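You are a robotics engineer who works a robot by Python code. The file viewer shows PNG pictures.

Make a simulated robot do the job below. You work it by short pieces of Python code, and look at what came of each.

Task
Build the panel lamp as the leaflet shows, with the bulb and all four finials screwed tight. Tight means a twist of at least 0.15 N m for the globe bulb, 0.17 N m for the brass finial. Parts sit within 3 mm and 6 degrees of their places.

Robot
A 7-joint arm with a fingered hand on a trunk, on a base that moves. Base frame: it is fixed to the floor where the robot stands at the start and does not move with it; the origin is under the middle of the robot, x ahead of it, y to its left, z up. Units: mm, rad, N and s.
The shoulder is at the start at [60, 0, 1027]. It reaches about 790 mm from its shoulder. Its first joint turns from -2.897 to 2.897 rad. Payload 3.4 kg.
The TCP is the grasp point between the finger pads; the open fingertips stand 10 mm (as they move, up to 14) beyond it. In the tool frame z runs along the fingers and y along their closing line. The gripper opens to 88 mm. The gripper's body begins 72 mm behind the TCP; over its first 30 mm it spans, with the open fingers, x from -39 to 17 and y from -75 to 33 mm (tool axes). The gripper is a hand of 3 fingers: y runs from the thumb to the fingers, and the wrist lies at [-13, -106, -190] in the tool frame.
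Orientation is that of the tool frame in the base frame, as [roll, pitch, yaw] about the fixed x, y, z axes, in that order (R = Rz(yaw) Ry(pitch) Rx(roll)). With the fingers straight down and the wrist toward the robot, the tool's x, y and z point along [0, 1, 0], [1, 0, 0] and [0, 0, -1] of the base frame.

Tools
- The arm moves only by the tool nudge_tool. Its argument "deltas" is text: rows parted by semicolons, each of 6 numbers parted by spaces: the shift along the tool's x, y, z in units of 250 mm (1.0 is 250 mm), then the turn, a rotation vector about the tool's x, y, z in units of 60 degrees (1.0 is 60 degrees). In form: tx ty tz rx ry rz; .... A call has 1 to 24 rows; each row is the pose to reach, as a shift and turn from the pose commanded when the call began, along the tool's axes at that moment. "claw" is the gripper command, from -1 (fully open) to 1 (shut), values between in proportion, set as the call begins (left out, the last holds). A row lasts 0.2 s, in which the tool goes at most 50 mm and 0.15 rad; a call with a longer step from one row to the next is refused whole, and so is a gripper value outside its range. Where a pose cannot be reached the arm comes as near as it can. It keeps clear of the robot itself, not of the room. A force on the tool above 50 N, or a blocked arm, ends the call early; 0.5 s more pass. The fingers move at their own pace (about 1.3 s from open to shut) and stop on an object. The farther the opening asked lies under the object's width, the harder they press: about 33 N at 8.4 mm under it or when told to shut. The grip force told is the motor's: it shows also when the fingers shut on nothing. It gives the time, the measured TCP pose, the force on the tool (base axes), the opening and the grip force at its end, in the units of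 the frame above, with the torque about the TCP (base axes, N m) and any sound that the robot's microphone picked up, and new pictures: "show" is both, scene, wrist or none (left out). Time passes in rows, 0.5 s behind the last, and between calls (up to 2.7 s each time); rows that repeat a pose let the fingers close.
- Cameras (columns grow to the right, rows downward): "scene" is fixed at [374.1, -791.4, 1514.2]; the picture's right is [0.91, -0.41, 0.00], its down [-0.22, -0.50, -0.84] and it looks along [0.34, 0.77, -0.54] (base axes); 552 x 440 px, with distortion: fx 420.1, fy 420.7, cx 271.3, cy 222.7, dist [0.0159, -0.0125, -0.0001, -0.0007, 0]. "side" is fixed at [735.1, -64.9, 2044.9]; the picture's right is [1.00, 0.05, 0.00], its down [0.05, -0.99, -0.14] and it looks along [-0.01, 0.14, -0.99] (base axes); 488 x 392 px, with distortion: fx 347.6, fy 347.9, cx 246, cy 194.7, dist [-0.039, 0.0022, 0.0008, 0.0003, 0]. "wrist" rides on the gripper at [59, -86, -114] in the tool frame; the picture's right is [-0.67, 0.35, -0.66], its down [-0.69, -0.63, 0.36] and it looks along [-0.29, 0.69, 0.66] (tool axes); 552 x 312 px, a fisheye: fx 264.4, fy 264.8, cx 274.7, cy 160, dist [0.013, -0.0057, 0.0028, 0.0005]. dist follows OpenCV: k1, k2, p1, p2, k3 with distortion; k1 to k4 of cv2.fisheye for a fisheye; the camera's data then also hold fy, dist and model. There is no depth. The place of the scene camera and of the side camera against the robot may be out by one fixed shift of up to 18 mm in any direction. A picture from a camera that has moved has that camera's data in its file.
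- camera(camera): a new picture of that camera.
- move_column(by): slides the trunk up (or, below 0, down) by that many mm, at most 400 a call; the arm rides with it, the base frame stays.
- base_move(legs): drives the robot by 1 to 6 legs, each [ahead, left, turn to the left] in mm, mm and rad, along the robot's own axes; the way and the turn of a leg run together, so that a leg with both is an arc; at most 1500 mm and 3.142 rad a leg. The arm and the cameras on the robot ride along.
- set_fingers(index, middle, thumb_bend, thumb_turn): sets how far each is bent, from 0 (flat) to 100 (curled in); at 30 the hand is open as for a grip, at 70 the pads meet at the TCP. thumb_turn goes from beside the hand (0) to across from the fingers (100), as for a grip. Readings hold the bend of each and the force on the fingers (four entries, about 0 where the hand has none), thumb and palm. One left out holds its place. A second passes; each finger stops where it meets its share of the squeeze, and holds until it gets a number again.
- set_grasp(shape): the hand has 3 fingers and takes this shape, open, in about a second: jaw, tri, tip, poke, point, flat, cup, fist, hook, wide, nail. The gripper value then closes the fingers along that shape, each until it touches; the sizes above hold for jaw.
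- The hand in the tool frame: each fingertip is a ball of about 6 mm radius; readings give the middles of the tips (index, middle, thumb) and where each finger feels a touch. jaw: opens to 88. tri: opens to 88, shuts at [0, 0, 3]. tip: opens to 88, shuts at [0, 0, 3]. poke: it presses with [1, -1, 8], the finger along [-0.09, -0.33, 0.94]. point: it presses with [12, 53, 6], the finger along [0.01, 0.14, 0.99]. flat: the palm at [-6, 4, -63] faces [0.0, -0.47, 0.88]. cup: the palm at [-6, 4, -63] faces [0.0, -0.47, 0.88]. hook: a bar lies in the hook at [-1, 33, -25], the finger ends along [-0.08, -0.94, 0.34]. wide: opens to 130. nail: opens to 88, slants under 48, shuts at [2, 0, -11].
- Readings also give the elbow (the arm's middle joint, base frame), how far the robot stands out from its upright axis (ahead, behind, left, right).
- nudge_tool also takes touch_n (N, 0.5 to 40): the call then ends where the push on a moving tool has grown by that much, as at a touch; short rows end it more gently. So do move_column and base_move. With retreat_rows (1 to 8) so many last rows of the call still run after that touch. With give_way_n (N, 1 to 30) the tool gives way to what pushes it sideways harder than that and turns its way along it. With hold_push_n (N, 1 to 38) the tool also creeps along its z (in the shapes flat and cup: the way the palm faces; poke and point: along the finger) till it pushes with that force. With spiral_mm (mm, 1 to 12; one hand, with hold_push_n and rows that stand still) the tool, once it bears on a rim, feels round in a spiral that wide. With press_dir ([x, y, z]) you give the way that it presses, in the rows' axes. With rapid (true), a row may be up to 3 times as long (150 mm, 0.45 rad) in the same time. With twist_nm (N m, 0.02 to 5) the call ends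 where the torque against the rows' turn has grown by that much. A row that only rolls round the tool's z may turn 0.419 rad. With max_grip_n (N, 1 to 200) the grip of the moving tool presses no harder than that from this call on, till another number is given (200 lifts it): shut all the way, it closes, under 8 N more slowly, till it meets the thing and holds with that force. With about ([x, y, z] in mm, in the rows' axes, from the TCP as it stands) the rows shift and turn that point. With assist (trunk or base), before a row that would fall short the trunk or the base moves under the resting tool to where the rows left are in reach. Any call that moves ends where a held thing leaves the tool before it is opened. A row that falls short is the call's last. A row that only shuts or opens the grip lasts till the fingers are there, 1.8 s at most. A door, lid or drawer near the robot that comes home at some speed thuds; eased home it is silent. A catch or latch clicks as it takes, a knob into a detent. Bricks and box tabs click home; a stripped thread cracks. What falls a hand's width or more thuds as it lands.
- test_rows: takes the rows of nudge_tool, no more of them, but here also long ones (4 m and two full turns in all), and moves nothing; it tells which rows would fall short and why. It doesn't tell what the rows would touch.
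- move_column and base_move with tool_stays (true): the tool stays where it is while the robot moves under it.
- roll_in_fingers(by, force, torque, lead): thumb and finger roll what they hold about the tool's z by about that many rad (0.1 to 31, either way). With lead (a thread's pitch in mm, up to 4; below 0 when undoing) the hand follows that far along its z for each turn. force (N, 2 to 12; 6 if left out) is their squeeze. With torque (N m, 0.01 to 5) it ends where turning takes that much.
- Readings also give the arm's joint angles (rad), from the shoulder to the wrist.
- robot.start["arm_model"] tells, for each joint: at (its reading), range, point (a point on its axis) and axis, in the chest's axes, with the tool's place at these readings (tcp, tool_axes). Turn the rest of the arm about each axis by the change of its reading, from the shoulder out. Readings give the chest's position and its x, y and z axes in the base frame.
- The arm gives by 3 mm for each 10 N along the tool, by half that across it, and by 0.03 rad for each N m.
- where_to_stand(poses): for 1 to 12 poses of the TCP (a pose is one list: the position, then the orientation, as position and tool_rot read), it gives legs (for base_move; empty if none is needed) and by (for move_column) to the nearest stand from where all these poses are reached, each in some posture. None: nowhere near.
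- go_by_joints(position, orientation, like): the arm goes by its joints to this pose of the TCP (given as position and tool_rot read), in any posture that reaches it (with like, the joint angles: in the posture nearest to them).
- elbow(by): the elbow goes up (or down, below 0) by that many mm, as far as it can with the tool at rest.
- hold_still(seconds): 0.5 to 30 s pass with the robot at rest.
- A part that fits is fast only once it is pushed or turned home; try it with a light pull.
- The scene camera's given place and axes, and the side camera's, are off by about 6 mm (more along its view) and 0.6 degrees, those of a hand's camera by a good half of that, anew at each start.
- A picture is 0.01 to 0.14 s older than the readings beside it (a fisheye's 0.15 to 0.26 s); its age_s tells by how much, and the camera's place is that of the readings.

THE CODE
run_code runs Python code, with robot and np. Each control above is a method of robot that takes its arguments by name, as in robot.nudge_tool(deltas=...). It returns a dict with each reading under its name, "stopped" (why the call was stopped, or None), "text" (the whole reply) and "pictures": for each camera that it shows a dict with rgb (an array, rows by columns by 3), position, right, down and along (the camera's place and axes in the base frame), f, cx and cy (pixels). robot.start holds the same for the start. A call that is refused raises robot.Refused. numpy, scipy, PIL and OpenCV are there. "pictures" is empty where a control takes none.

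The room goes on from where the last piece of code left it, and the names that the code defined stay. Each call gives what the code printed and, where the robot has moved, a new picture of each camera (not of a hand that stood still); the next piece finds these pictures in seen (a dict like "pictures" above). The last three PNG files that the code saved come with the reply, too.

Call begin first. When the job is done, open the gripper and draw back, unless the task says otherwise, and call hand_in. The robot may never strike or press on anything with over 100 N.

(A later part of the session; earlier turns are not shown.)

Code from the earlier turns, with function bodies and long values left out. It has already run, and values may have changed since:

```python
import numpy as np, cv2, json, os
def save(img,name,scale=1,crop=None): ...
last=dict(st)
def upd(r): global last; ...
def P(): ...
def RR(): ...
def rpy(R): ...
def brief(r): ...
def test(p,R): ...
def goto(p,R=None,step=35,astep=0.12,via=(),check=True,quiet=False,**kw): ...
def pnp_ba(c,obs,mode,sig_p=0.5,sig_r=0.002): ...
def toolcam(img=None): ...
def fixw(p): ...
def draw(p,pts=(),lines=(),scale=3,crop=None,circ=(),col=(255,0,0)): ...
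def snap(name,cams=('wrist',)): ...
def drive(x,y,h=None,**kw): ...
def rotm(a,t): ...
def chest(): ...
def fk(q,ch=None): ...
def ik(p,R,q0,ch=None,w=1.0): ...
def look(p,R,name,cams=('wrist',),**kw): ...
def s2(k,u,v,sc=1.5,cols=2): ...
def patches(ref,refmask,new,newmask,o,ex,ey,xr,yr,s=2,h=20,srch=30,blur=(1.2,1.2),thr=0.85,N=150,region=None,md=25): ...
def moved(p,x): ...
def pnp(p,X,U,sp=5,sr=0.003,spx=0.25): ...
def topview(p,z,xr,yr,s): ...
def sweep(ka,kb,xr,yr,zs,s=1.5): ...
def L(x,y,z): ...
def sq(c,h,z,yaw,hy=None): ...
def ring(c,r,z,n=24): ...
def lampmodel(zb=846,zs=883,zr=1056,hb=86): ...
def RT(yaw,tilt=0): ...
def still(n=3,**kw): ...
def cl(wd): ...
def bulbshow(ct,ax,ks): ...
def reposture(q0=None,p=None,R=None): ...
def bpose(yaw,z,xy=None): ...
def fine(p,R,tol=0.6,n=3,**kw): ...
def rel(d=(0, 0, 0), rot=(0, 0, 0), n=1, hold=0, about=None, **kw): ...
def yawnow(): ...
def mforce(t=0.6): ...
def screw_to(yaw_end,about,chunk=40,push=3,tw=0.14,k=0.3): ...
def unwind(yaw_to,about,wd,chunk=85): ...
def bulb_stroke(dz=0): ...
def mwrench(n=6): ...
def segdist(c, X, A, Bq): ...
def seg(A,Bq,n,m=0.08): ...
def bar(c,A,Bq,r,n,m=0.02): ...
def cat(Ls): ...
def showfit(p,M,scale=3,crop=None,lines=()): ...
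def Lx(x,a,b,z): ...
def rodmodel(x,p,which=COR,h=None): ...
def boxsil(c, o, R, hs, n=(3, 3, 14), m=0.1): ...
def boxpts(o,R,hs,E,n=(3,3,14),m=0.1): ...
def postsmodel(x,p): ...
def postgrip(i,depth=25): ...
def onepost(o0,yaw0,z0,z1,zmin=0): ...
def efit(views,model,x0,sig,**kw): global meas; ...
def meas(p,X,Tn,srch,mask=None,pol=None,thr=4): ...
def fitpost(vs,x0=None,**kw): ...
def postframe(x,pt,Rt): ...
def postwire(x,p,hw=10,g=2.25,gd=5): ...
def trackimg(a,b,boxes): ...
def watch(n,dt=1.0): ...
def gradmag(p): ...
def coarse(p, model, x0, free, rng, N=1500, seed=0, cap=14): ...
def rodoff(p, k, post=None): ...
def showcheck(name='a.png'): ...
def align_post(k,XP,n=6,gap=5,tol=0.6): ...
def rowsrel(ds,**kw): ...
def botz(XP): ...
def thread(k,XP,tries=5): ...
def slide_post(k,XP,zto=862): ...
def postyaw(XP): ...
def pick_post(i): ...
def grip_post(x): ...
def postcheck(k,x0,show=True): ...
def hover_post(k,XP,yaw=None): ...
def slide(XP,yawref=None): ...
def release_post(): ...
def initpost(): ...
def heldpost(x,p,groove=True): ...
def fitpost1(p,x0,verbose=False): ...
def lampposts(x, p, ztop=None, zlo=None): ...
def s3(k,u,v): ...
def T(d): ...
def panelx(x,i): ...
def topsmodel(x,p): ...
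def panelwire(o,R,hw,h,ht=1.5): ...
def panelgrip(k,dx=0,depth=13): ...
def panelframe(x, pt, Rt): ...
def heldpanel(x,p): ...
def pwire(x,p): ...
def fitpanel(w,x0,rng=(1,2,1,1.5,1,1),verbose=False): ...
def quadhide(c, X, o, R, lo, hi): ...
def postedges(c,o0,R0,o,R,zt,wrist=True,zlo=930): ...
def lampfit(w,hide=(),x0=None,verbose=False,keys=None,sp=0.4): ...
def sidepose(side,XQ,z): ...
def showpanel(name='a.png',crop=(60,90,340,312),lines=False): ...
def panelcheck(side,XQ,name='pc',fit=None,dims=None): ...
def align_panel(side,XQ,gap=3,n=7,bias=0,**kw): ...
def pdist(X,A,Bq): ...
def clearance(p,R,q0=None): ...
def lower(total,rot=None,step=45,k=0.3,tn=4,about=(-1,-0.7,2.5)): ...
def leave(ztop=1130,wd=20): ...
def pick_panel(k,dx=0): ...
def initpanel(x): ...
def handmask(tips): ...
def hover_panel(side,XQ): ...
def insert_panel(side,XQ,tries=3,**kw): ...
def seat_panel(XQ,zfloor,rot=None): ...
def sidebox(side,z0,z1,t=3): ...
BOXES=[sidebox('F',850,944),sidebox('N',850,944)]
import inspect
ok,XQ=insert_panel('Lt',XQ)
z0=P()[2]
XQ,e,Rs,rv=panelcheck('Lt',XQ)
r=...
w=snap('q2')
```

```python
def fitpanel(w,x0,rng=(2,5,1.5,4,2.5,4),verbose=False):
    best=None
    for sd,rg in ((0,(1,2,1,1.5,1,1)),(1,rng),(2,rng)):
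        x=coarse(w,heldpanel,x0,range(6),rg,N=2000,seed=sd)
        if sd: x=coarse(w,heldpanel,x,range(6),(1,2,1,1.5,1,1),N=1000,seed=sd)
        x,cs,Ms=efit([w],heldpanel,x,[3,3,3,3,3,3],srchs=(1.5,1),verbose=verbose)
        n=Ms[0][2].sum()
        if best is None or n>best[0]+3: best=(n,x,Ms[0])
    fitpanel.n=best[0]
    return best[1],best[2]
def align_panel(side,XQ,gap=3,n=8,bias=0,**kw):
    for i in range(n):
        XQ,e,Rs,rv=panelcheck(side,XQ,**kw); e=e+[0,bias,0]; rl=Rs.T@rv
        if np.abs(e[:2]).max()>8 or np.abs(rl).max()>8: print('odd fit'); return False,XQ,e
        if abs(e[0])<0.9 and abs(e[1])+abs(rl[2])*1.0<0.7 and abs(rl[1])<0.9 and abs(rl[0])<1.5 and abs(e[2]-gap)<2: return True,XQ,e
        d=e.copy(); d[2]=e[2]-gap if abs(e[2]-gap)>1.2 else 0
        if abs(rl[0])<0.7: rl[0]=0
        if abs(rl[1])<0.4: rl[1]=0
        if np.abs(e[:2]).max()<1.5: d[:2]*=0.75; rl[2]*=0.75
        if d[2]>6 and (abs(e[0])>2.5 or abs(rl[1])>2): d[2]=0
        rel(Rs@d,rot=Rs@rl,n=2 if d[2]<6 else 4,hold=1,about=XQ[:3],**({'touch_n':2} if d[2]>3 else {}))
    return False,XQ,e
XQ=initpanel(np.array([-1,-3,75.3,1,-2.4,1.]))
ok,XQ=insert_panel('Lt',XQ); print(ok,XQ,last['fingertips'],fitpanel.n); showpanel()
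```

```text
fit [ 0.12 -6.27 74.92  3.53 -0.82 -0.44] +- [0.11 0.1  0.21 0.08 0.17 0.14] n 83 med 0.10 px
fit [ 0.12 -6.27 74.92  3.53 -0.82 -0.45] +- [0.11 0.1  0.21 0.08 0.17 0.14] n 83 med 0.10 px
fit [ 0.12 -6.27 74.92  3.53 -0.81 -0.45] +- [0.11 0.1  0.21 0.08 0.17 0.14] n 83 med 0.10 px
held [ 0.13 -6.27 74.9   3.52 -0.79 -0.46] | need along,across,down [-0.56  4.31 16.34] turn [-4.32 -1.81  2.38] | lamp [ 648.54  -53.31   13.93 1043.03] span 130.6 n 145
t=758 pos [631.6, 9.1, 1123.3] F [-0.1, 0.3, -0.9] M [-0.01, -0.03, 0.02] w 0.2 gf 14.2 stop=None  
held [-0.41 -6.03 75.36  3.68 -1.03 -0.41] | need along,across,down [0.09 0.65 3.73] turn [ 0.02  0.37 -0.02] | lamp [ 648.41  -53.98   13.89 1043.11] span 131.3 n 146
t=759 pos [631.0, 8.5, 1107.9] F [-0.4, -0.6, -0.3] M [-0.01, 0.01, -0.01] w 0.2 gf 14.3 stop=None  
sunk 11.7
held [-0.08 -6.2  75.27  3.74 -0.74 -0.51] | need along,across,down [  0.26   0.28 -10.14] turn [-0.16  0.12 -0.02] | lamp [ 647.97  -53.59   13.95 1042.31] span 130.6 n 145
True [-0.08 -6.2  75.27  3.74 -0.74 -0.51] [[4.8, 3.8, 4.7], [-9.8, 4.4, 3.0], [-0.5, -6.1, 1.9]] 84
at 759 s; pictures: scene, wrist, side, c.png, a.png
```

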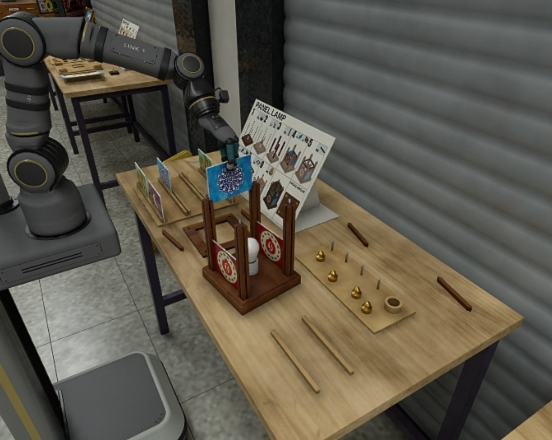

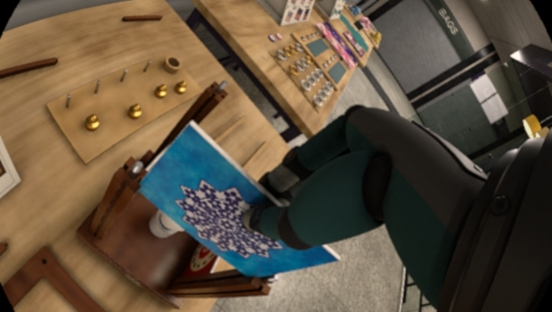

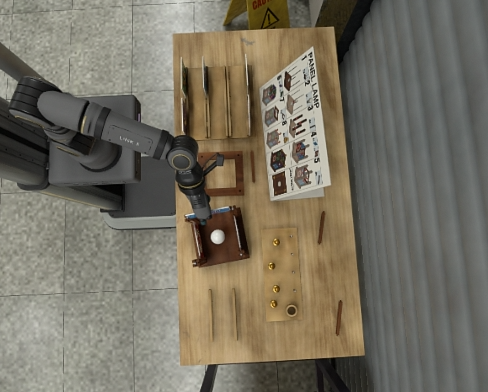

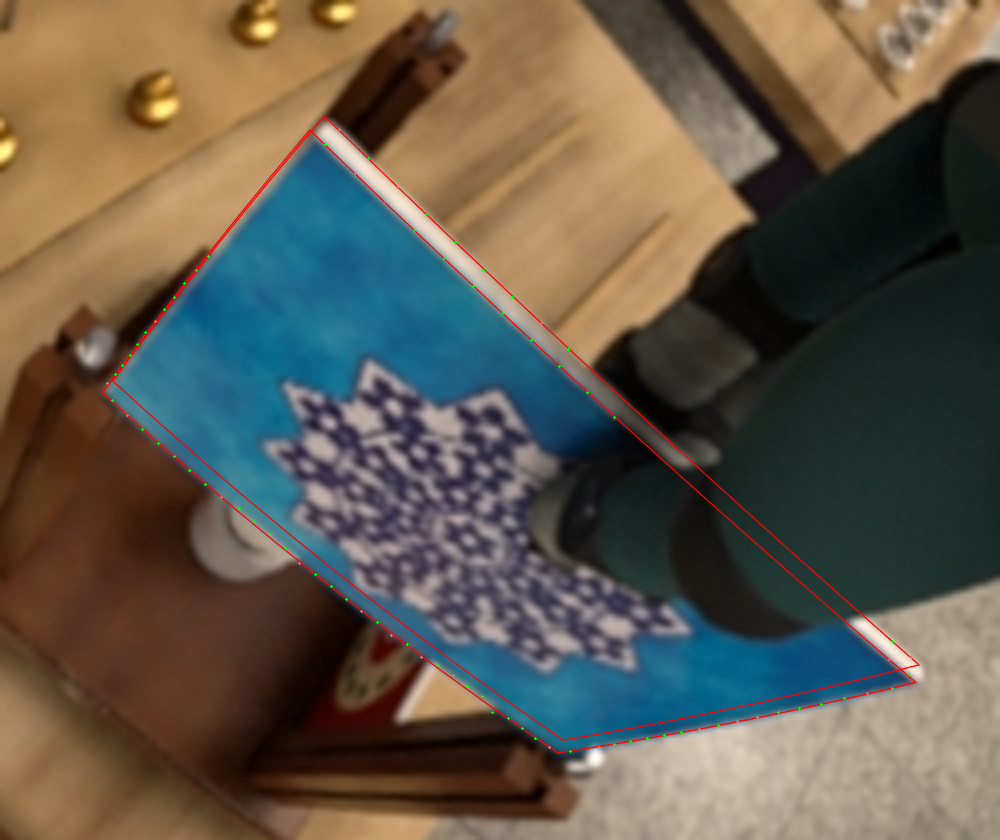

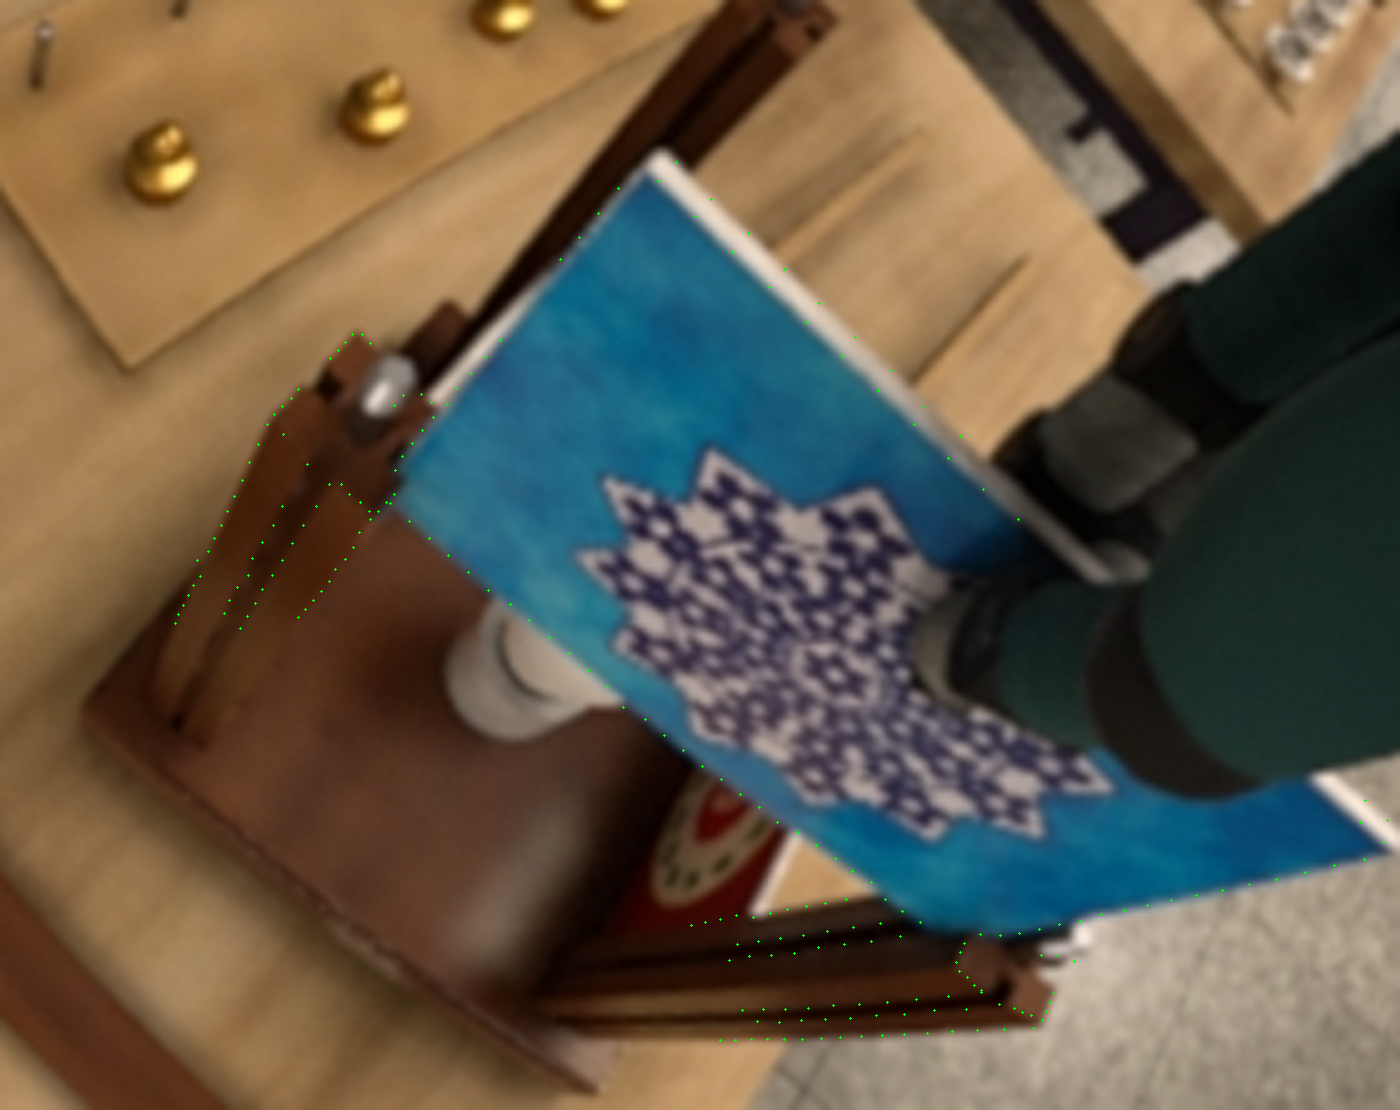

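```python
ok=seat_panel(XQ,852); print(ok)
```

```text
t=762 pos [630.9, 8.4, 1065.5] F [0.2, -0.5, -0.5] M [-0.01, 0.01, -0.02] w 0.2 gf 14.1 stop=None [0.07, 0.09, -0.49] 
t=764 pos [631.6, 8.1, 1023.5] F [-0.5, -0.3, 0.0] M [0.01, -0.01, -0.04] w 0.2 gf 13.6 stop=None [-0.33, -0.19, -0.21] 
t=767 pos [631.5, 8.8, 982.4] F [0.6, 0.1, -0.9] M [-0.01, -0.04, 0.01] w 0.2 gf 14.3 stop=None [0.2, -0.12, -0.32] 
t=769 pos [630.4, 7.6, 939.5] F [0.1, -0.5, -0.6] M [-0.01, 0.0, 0.0] w 0.2 gf 14.1 stop=None [0.23, -0.48, 0.02] 
t=771 pos [631.5, 7.3, 927.9] F [-0.7, -0.7, 1.0] M [0.02, -0.01, 0.0] w 0.2 gf 13.7 stop=stopped in row 7: the force on the tool changed by as much as was asked; the commanded pose now lies on the row's line, as far along as the tool got  ["stopped in row 7: the force on the tool changed by as much as was asked; the commanded pose now lies on the row's line, as far along as the tool got"]
TCP z 927.9 expected 927.2669995931572
True
at 771 s; pictures: scene, wrist, side
```

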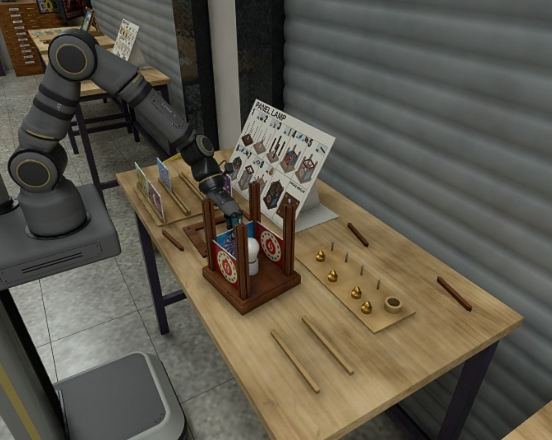

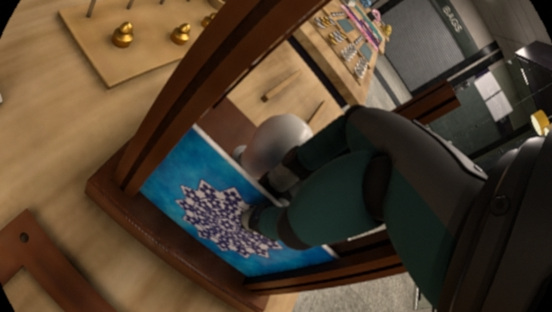

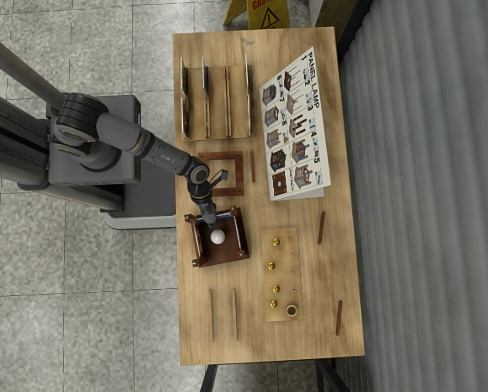

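```python
leave()
BOXES.append(sidebox('Lt',852,944))
print(len(BOXES))
goto(np.r_[P()[:2],1160],RR())
pg,Rg=panelgrip('B2',2); print(pg, test(pg,Rg), test(pg+[0,0,150],Rg))
```

```text
t=782 pos [630.7, 7.4, 1130.9] F [0.3, -0.4, -0.3] M [0.02, 0.02, -0.01] w 21.2 gf 0.1 stop=None err [-0.9 -0.5  0.9] 0.000
3
t=783 pos [630.5, 8.0, 1158.7] F [-0.3, -1.1, 0.0] M [-0.04, 0.0, -0.01] w 21.2 gf 0.0 stop=None err [-0.2  0.6 -1.3] 0.005
[562.34 504.44 904.  ] every row is in reach
fingertips at the last pose, as now bent (base frame): [[577.0, 511.0, 904.0], [578.0, 497.0, 904.0], [545.0, 503.0, 905.0]] every row is in reach
fingertips at the last pose, as now bent (base frame): [[577.0, 511.0, 1054.0], [579.0, 497.0, 1054.0], [545.0, 502.0, 1055.0]]
at 783 s; pictures: scene, wrist, side
```

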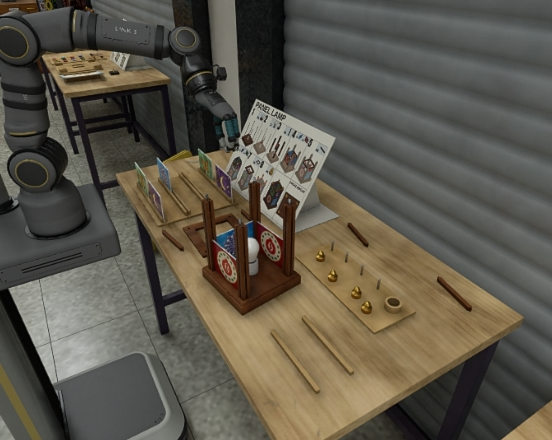

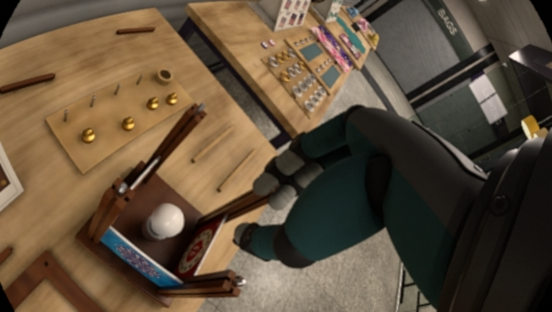

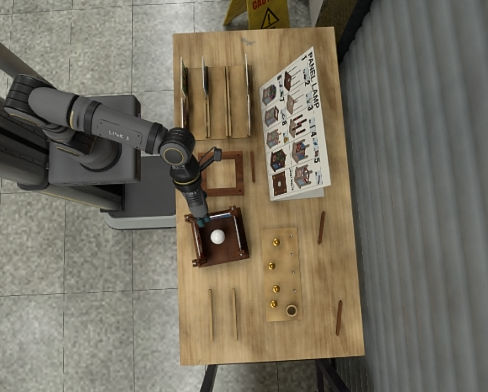

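```python
goto([600,250,1160],RT(5.9),step=35)
reposture()
XQ=pick_panel('B2',dx=2); XQ=initpanel(XQ); print(XQ,last['fingertips'])
```

```text
t=786 pos [599.3, 249.4, 1162.7] F [-0.3, -0.2, 0.0] M [-0.02, -0.01, 0.01] w 21.2 gf 0.0 stop=None err [-0.7 -0.6  2.7] 0.004
q [-0.05 -0.39 -0.04  2.1  -0.03  0.78  0.01] e 0.00 path min [ 599.3   248.26 1161.99] max [ 600.84  249.4  1162.7 ]
t=787 pos [598.7, 249.8, 1161.9] F [0.6, 0.7, 0.8] M [-0.03, 0.02, 0.0] w 21.2 gf 0.1 stop=None [-0.086, -0.379, -0.073, 2.089, -0.045, 0.784, 0.028]
t=790 pos [563.2, 503.3, 960.7] F [0.2, 0.1, -0.7] M [0.0, -0.01, -0.02] w 28.7 gf 0.2 stop=None err [ 0.9 -1.1  1.7] 0.005
t=793 pos [560.3, 505.8, 903.4] F [0.4, 0.1, 0.4] M [0.0, 0.0, 0.01] w 28.7 gf 0.1 stop=None err [-2.   1.4 -0.6] 0.009
panel in tool by reading [ 0.54  2.08 75.9  -0.41  0.25  0.01]
t=794 pos [563.7, 505.4, 904.3] F [0.1, 0.3, -0.6] M [-0.02, -0.01, 0.02] w 28.7 gf 0.1 stop=None  
t=797 pos [563.6, 505.0, 905.2] F [0.3, -0.7, 0.0] M [0.03, -0.01, -0.01] w 0.0 gf 4.9 stop=stopped in row 1: the held thing left the tool; the commanded pose is now the measured one [-0.14, -0.29, -0.42] [1.1, 0.6, 0.0, 0.0, 1.7, 0.1] [[5.7, 4.7, 4.0], [-9.1, 4.8, 3.0], [-0.1, -7.7, 3.5]]
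Traceback (most recent call last):
  File "code105", line 3, in <module>
    XQ=pick_panel('B2',dx=2); XQ=initpanel(XQ); print(XQ,last['fingertips'])
  File "code92", line 19, in pick_panel
    assert r['finger forces'][4]>5
           ^^^^^^^^^^^^^^^^^^^^^^^
AssertionError
at 797 s; pictures: scene, wrist, side
```

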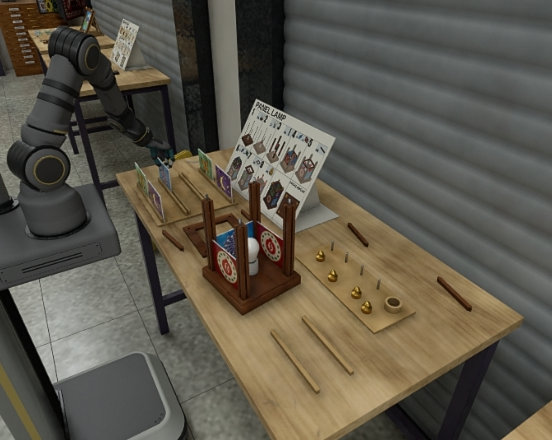

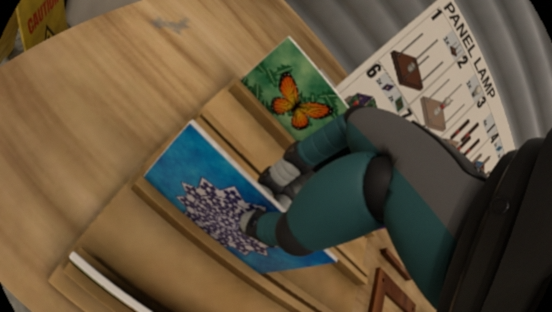

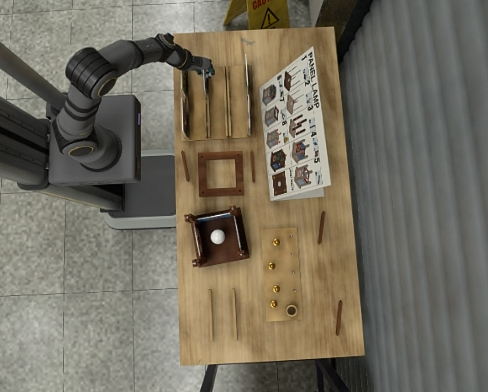

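```python
r=still(8,claw=1,max_grip_n=14); print(brief(r),r['mean force'],r['finger forces'],r['fingertips'])
for i in range(4):
    r=upd(robot.hold_still(seconds=0.5)); print(r['fingertips'],r['finger forces'],r['bend'],r['gripper_force'])
```

```text
t=799 pos [563.6, 505.0, 905.1] F [0.8, -0.4, -1.3] M [-0.03, -0.02, -0.04] w 0.0 gf 13.8 stop=None [-0.06, -0.14, 0.23] [11.5, 3.1, 0.0, 0.0, 14.5, 0.1] [[9.4, 2.7, 3.2], [-10.6, 4.2, 2.3], [0.5, -6.7, 1.8]]
[[3.1, 4.9, 3.3], [-10.6, 4.2, 2.3], [-0.3, -6.3, 2.3]] [9.8, 3.6, 0.0, 0.1, 13.2, 0.1] [70.0, 71.0, 70.0, 100.0] 13.7
[[6.6, 3.6, 4.0], [-9.2, 4.4, 2.7], [-0.3, -6.3, 2.3]] [9.2, 3.8, 0.1, 0.0, 12.8, 0.0] [70.0, 71.0, 70.0, 100.0] 14.2
[[8.0, 4.0, 3.7], [-8.3, 3.6, 2.1], [0.9, -7.4, 2.1]] [11.3, 3.5, 0.0, 0.0, 14.7, 0.0] [70.0, 71.0, 70.0, 100.0] 13.8
[[8.0, 4.0, 3.7], [-8.3, 3.6, 2.1], [0.9, -7.4, 2.1]] [11.2, 3.4, 0.0, 0.0, 14.7, 0.0] [70.0, 71.0, 70.0, 100.0] 14.5
at 801 s; pictures: scene, wrist, side
```

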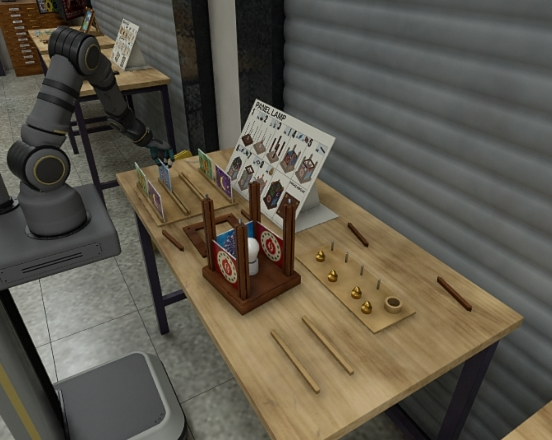

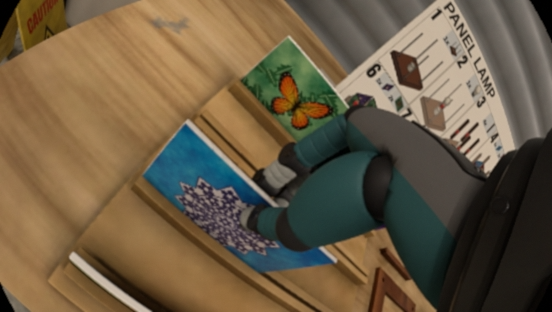

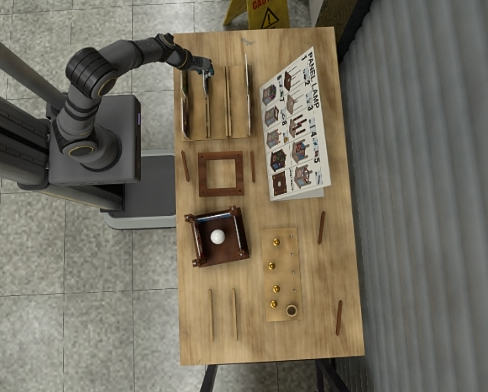

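```python
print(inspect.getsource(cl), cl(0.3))
def logf(n=6):
    for i in range(n):
        r=upd(robot.hold_still(seconds=0.5)); print(r['fingertips'],r['finger forces'],r['bend'],r['gripper_force'],r['grip_width'],r['mean force'])
r=still(3,claw=cl(10),max_grip_n=200); print(brief(r))
r=still(5,claw=0.99); print(brief(r)); logf(8)
```

```text
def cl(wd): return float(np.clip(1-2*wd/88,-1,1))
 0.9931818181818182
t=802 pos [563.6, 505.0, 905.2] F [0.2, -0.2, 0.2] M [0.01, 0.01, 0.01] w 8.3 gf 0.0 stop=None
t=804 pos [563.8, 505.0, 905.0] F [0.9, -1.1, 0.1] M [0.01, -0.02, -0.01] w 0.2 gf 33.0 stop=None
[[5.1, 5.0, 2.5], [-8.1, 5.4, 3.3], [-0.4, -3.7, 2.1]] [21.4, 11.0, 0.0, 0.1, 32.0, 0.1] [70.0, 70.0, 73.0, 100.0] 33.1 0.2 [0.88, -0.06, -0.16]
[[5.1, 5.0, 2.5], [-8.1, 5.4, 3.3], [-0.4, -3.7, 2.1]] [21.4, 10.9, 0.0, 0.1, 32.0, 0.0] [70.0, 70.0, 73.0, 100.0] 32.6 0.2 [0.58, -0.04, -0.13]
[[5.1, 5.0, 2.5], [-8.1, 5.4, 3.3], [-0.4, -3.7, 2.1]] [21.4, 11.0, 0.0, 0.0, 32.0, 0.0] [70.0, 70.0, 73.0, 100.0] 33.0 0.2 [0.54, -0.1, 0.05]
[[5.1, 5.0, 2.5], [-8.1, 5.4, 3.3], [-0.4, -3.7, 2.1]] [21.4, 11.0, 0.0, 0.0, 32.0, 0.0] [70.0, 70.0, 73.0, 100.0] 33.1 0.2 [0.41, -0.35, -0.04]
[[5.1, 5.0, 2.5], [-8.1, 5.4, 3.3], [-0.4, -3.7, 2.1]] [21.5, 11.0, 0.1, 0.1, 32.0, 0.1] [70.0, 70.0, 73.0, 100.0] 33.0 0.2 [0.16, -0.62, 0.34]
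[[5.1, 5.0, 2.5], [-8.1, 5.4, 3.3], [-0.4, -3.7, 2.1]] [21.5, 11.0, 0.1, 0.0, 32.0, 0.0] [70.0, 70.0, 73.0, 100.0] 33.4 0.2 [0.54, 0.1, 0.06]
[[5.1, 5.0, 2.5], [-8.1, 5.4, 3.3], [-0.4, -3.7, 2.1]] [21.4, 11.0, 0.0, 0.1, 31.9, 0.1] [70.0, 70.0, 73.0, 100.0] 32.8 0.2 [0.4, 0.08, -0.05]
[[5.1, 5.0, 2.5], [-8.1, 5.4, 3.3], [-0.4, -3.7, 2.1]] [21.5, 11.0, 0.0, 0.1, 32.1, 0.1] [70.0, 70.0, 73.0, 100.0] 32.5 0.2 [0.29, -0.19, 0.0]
at 808 s; pictures: scene, wrist, side
```

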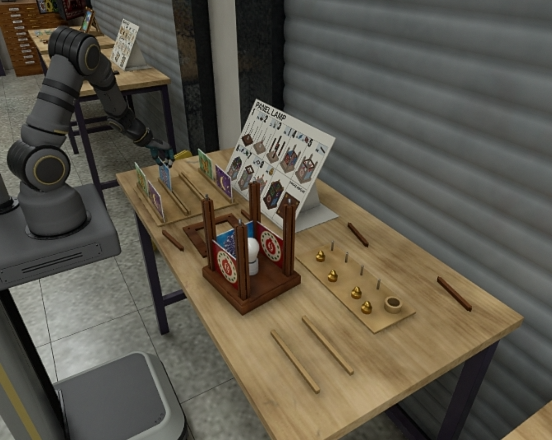

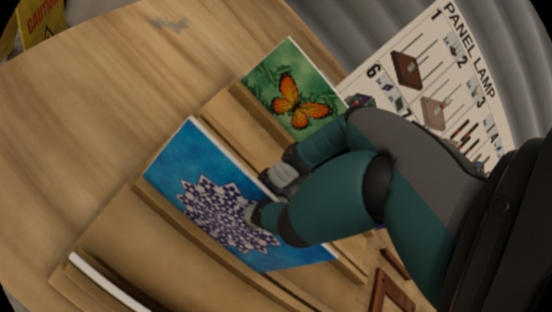

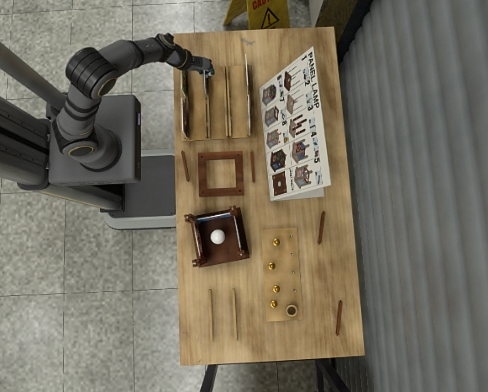

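```python
rel([0,0,30],n=8,hold=2)
goto(P()+[0,0,110],RR(),step=20)
XQ=initpanel(np.array([1,-1,75.5,1,0,1.])); print(XQ,last['fingertips']); logf(3)
XQ=initpanel(XQ)
pR,RRt=sidepose('Rt',XQ,1085); pR2,_=sidepose('Rt',XQ,852)
print(pR,pR2, robot.where_to_stand(poses=[list(map(float,np.r_[pR,rpy(RRt)])),list(map(float,np.r_[pR2,rpy(RRt)]))])['text'])
```

```text
t=810 pos [564.5, 505.3, 934.0] F [0.3, 0.1, -0.9] M [0.0, -0.02, -0.04] w 0.2 gf 33.0 stop=None [0.01, 0.09, -0.26] 
t=812 pos [564.8, 506.3, 1044.8] F [0.0, 0.0, -0.4] M [0.0, 0.02, 0.0] w 0.2 gf 32.7 stop=None err [0.3 1.  0.8] 0.000
fit [ 2.25 -5.71 75.54  4.75  0.06 -0.37] +- [0.11 0.11 0.24 0.09 0.12 0.12] n 87 med 0.13 px
fit [ 2.25 -5.71 75.54  4.75  0.06 -0.37] +- [0.11 0.11 0.24 0.09 0.12 0.12] n 87 med 0.13 px
fit [ 2.25 -5.71 75.54  4.75  0.06 -0.37] +- [0.11 0.11 0.24 0.09 0.12 0.12] n 87 med 0.13 px
[ 2.25 -5.71 75.54  4.75  0.06 -0.37] [[5.1, 5.0, 2.5], [-8.1, 5.4, 3.3], [-0.4, -3.7, 2.1]]
[[5.1, 5.0, 2.5], [-8.1, 5.4, 3.3], [-0.4, -3.7, 2.1]] [21.0, 10.8, 0.1, 0.1, 31.7, 0.0] [70.0, 70.0, 73.0, 100.0] 32.8 0.2 [-0.23, -0.46, -0.47]
[[5.1, 5.0, 2.5], [-8.1, 5.4, 3.3], [-0.4, -3.7, 2.1]] [21.0, 10.8, 0.0, 0.0, 31.8, 0.1] [70.0, 70.0, 73.0, 100.0] 33.9 0.2 [0.31, -0.14, -0.12]
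[[5.1, 5.0, 2.5], [-8.1, 5.4, 3.3], [-0.4, -3.7, 2.1]] [21.1, 10.9, 0.0, 0.0, 31.7, 0.0] [70.0, 70.0, 73.0, 100.0] 33.5 0.2 [0.12, -0.23, -0.61]
fit [ 2.24 -5.73 75.51  4.74  0.06 -0.37] +- [0.11 0.11 0.24 0.09 0.12 0.12] n 87 med 0.13 px
fit [ 2.24 -5.73 75.51  4.74  0.06 -0.37] +- [0.11 0.11 0.24 0.09 0.12 0.12] n 87 med 0.13 px
fit [ 2.24 -5.73 75.52  4.74  0.06 -0.37] +- [0.11 0.11 0.24 0.09 0.12 0.12] n 87 med 0.13 px
[ 667.56 -117.54 1160.73] [ 667.56 -117.54  927.73] legs: [[150.0, -225.0, 0.0]]
by: 0.0
at 814 s; pictures: scene, wrist, side, c.png
```

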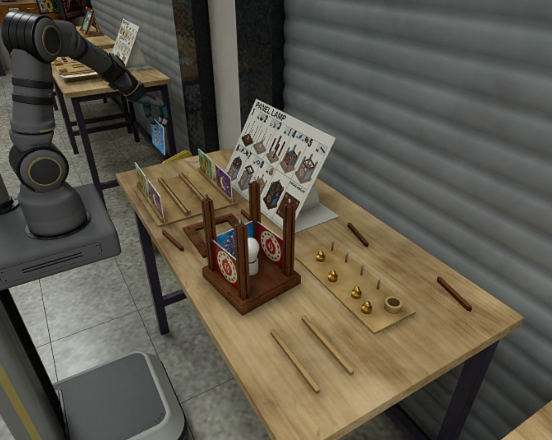

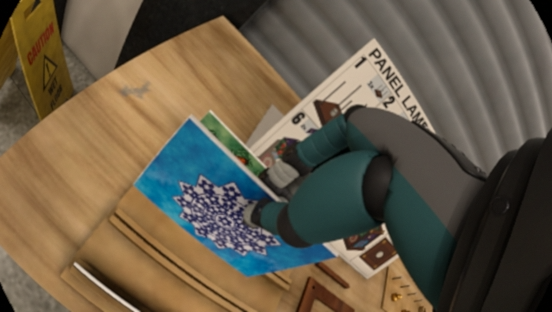

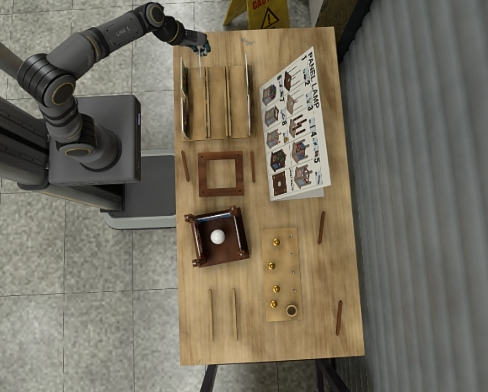

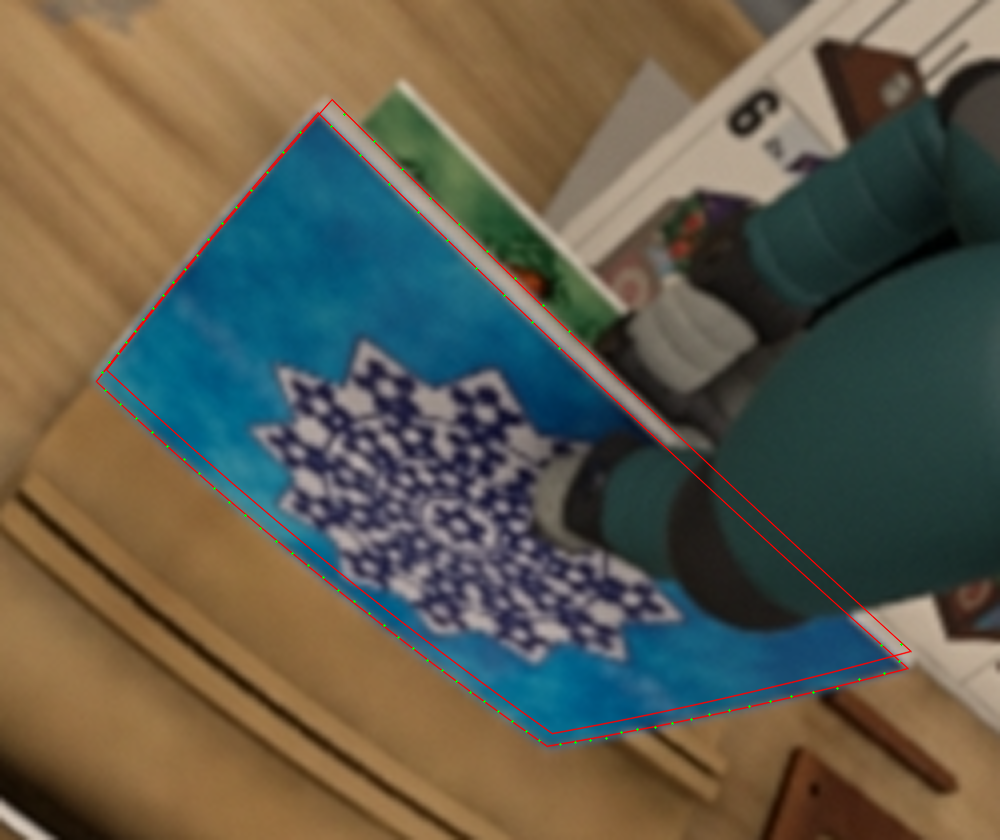

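```python
goto([570,480,1175],RR(),step=25)
goto([620,280,1175],RT(20),step=30)
reposture()
drive(240,-170); upd(robot.hold_still(seconds=0.5))
print(P(),last['joint angles'])
pR,RRt=sidepose('Rt',XQ,1095)
print(test(pR,RRt)); 
for z in (1095,1043,950,852):
    p_,R_=sidepose('Rt',XQ,z); print(z,clearance(p_,R_))
```

```text
t=817 pos [570.3, 480.0, 1176.0] F [-0.2, 1.1, -1.5] M [0.0, -0.01, -0.02] w 0.2 gf 33.0 stop=None err [0.3 0.  1. ] 0.000
t=819 pos [619.4, 277.7, 1172.2] F [0.1, -0.5, -0.4] M [0.0, 0.0, -0.03] w 0.2 gf 33.1 stop=None err [-0.6 -2.3 -2.8] 0.004
q [-0.   -0.26 -0.01  1.96  0.2   0.83 -0.34] e 0.00 path min [ 619.17  277.21 1172.2 ] max [ 619.4   277.7  1173.25]
t=820 pos [618.7, 277.0, 1172.4] F [-0.4, 0.1, -0.6] M [0.04, -0.02, -0.03] w 0.2 gf 33.0 stop=None [-0.037, -0.265, -0.037, 1.963, 0.19, 0.826, -0.335]
base [242.7, -157.8, 0.097] t=822 pos [671.6, -82.9, 1171.8] F [0.5, 0.0, 0.4] M [0.0, 0.0, -0.04] w 0.2 gf 32.5 stop=None
[ 671.3  -83.7 1170.5] [-0.037, -0.262, -0.037, 1.962, 0.19, 0.824, -0.337]
every row is in reach
fingertips at the last pose, as now bent (base frame): [[661.0, -114.0, 1169.0], [678.0, -109.0, 1170.0], [669.0, -120.0, 1170.0]]
1095 ({'fore': 252, 'wrist': 264, 'flange': 205, 'cam': 219, 'stalk': 234, 'palm': 169}, np.float64(0.0), array([-1.95, -1.  , -1.37,  1.4 , -0.31,  1.63, -1.25]))
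1043 ({'fore': 220, 'wrist': 219, 'flange': 157, 'cam': 173, 'stalk': 188, 'palm': 120}, np.float64(0.0), array([-1.9 , -1.06, -1.42,  1.55, -0.35,  1.51, -1.3 ]))
950 ({'fore': 149, 'wrist': 148, 'flange': 80, 'cam': 101, 'stalk': 117, 'palm': 45}, np.float64(0.0), array([ 0.44,  0.4 ,  0.19,  1.72,  0.6 ,  1.39, -2.18]))
852 ({'fore': 91, 'wrist': 81, 'flange': 33, 'cam': 66, 'stalk': 79, 'palm': 20}, np.float64(0.0), array([ 0.58,  0.62,  0.36,  1.78,  0.51,  1.14, -2.26]))
at 823 s; pictures: scene, wrist, side
```

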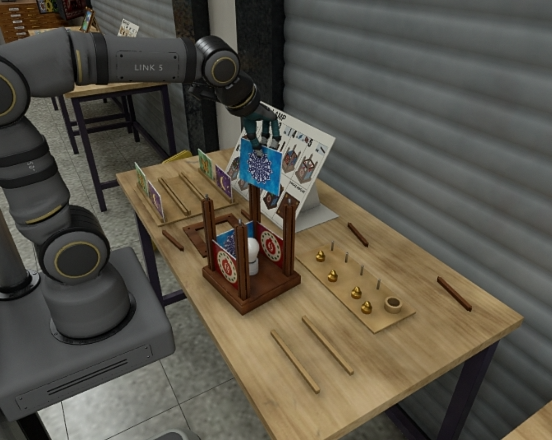

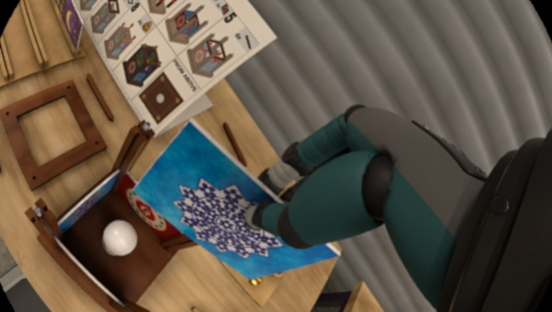

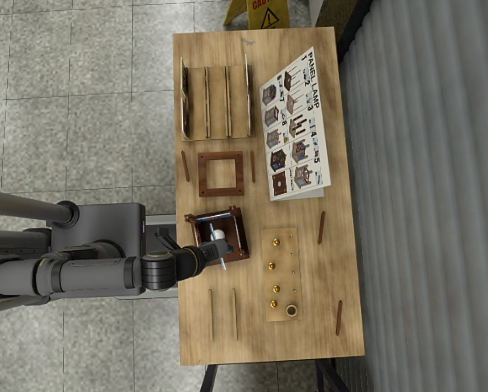

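```python
goto(pR,RRt,step=25); print(last['joint angles'])
hover_panel('Rt',XQ); print(last['joint angles'])
ok,XQ=insert_panel('Rt',XQ); print(ok,XQ,last['fingertips'],fitpanel.n); showpanel()
```

```text
t=826 pos [667.6, -118.3, 1171.7] F [0.6, 0.3, -0.8] M [0.0, 0.0, -0.02] w 0.2 gf 33.1 stop=None err [ 0.  -0.8  1. ] 0.004
[-0.014, 0.281, -0.372, 1.408, 0.756, 1.81, -2.016]
t=826 pos [666.2, -116.5, 1160.9] F [-1.2, -0.3, 0.3] M [-0.02, 0.02, 0.01] w 0.2 gf 32.9 stop=None err [-1.4  1.   0.2] 0.004
t=828 pos [668.6, -119.0, 1139.8] F [0.9, 0.0, -1.1] M [-0.01, 0.03, 0.01] w 0.2 gf 33.2 stop=None err [ 1.  -1.5  0.1] 0.004
[-0.014, 0.295, -0.365, 1.492, 0.74, 1.733, -2.073]
held [ 2.95 -8.92 74.26  6.25 -0.09 -1.2 ] | need along,across,down [-1.5   5.74 20.71] turn [-1.76  0.16  0.7 ] | lamp [ 651.16  -53.3    13.84 1043.91] span 129.8 n 146
t=829 pos [669.1, -113.7, 1121.3] F [0.1, -0.5, 0.0] M [0.03, 0.02, 0.04] w 0.2 gf 33.3 stop=None  
held [ 2.38 -8.54 74.68  6.25 -0.47 -0.79] | need along,across,down [ 0.28 -0.47  5.78] turn [ 0.23  0.21 -0.18] | lamp [ 650.4   -52.06   13.72 1040.38] span 129.8 n 149
t=830 pos [670.4, -114.7, 1119.1] F [-0.5, 0.5, -0.1] M [-0.01, 0.03, -0.01] w 0.2 gf 33.3 stop=None  
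held [ 2.83 -8.8  74.26  6.19 -0.17 -1.  ] | need along,across,down [ 0.07 -0.56  1.12] turn [ 0.31 -0.06  0.03] | lamp [ 651.04  -53.17   13.73 1042.96] span 130.0 n 150
t=832 pos [669.6, -115.2, 1107.9] F [-1.1, 0.2, -0.7] M [-0.05, 0.02, 0.03] w 0.2 gf 32.8 stop=None  
sunk 10.1
held [ 2.43 -9.78 74.16  6.78  0.08 -0.78] | need along,across,down [  0.08  -0.02 -10.2 ] turn [-0.26 -0.4  -0.16] | lamp [ 651.58  -53.51   13.74 1043.17] span 130.1 n 132
True [ 2.43 -9.78 74.16  6.78  0.08 -0.78] [[5.3, 4.0, 3.9], [-10.4, 4.7, 2.7], [0.4, -4.5, 2.2]] 81
at 832 s; pictures: scene, wrist, side, a.png
```

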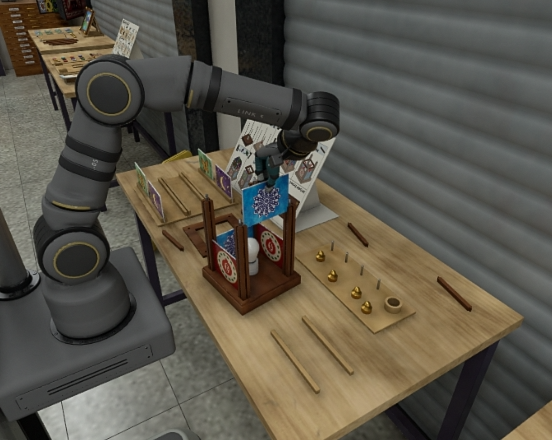

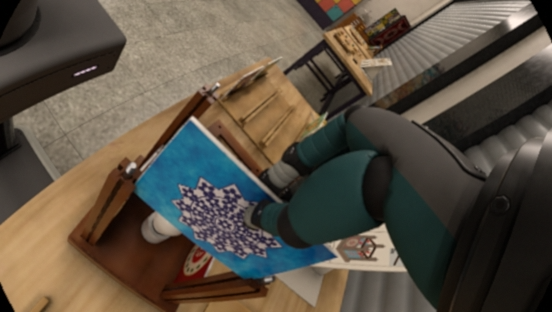

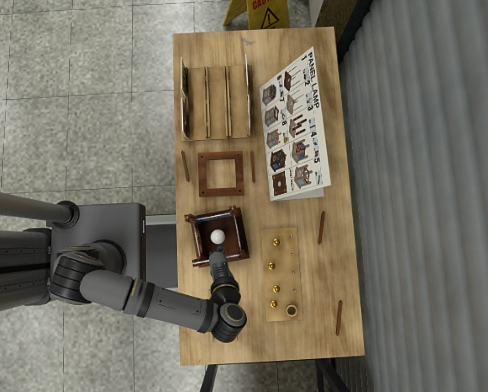

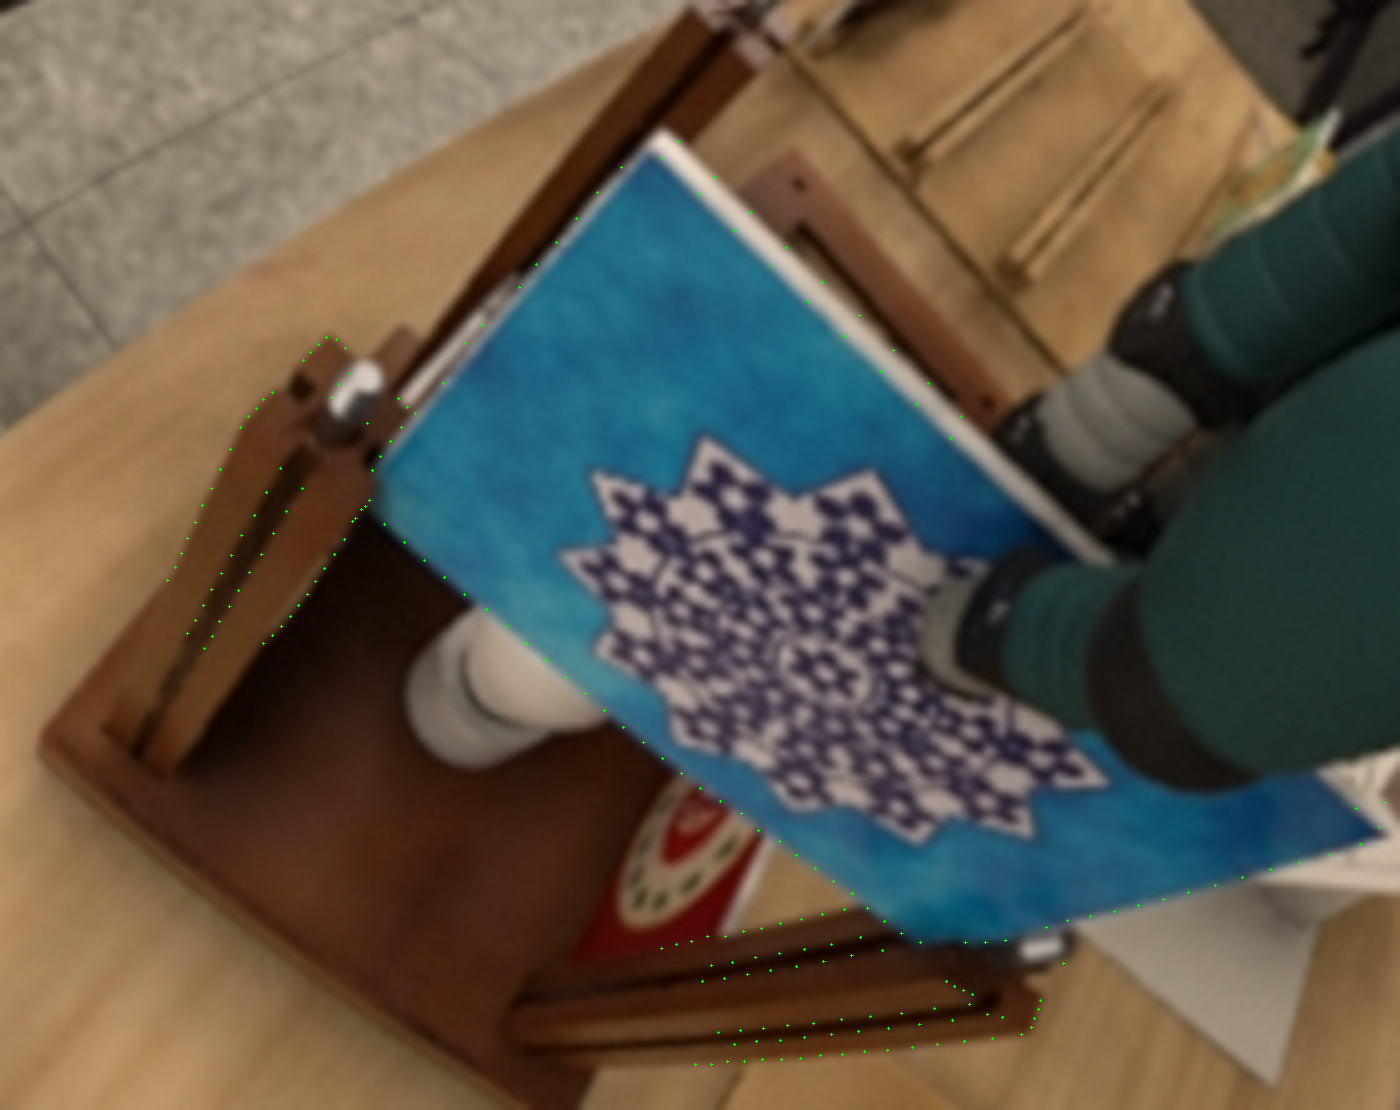

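```python
ok=seat_panel(XQ,852); print(ok)
if ok:
    snap('seatRt'); leave(); BOXES.append(sidebox('Rt',852,944))
```

```text
t=834 pos [668.5, -115.2, 1066.5] F [-0.8, -0.8, 0.3] M [-0.01, 0.05, 0.0] w 0.2 gf 33.0 stop=None [-1.23, -0.95, 0.02] 
t=837 pos [668.1, -114.7, 1023.9] F [-2.6, -0.4, 0.5] M [-0.02, 0.01, 0.03] w 0.2 gf 32.2 stop=None [-2.08, -0.76, 0.39] 
t=840 pos [669.3, -114.8, 981.8] F [0.2, -2.6, -0.4] M [0.01, 0.03, -0.02] w 0.2 gf 33.2 stop=None [-0.25, -0.98, -0.23] 
t=843 pos [668.8, -113.6, 939.0] F [0.1, -2.0, 0.0] M [0.0, -0.03, -0.04] w 0.2 gf 32.9 stop=None [0.15, -1.68, -0.43] 
t=845 pos [667.7, -113.6, 927.5] F [1.1, -0.8, 0.6] M [-0.04, 0.0, -0.04] w 0.2 gf 33.1 stop=stopped in row 7: the force on the tool changed by as much as was asked; the commanded pose now lies on the row's line, as far along as the tool got  ["stopped in row 7: the force on the tool changed by as much as was asked; the commanded pose now lies on the row's line, as far along as the tool got"]
TCP z 927.5 expected 926.1576254819215
True
t=856 pos [668.3, -113.5, 1130.6] F [-0.6, -0.3, 0.1] M [0.02, -0.01, -0.01] w 21.4 gf 0.1 stop=None err [-0.2  1.4  0.6] 0.001
at 856 s; pictures: scene, wrist, side
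```

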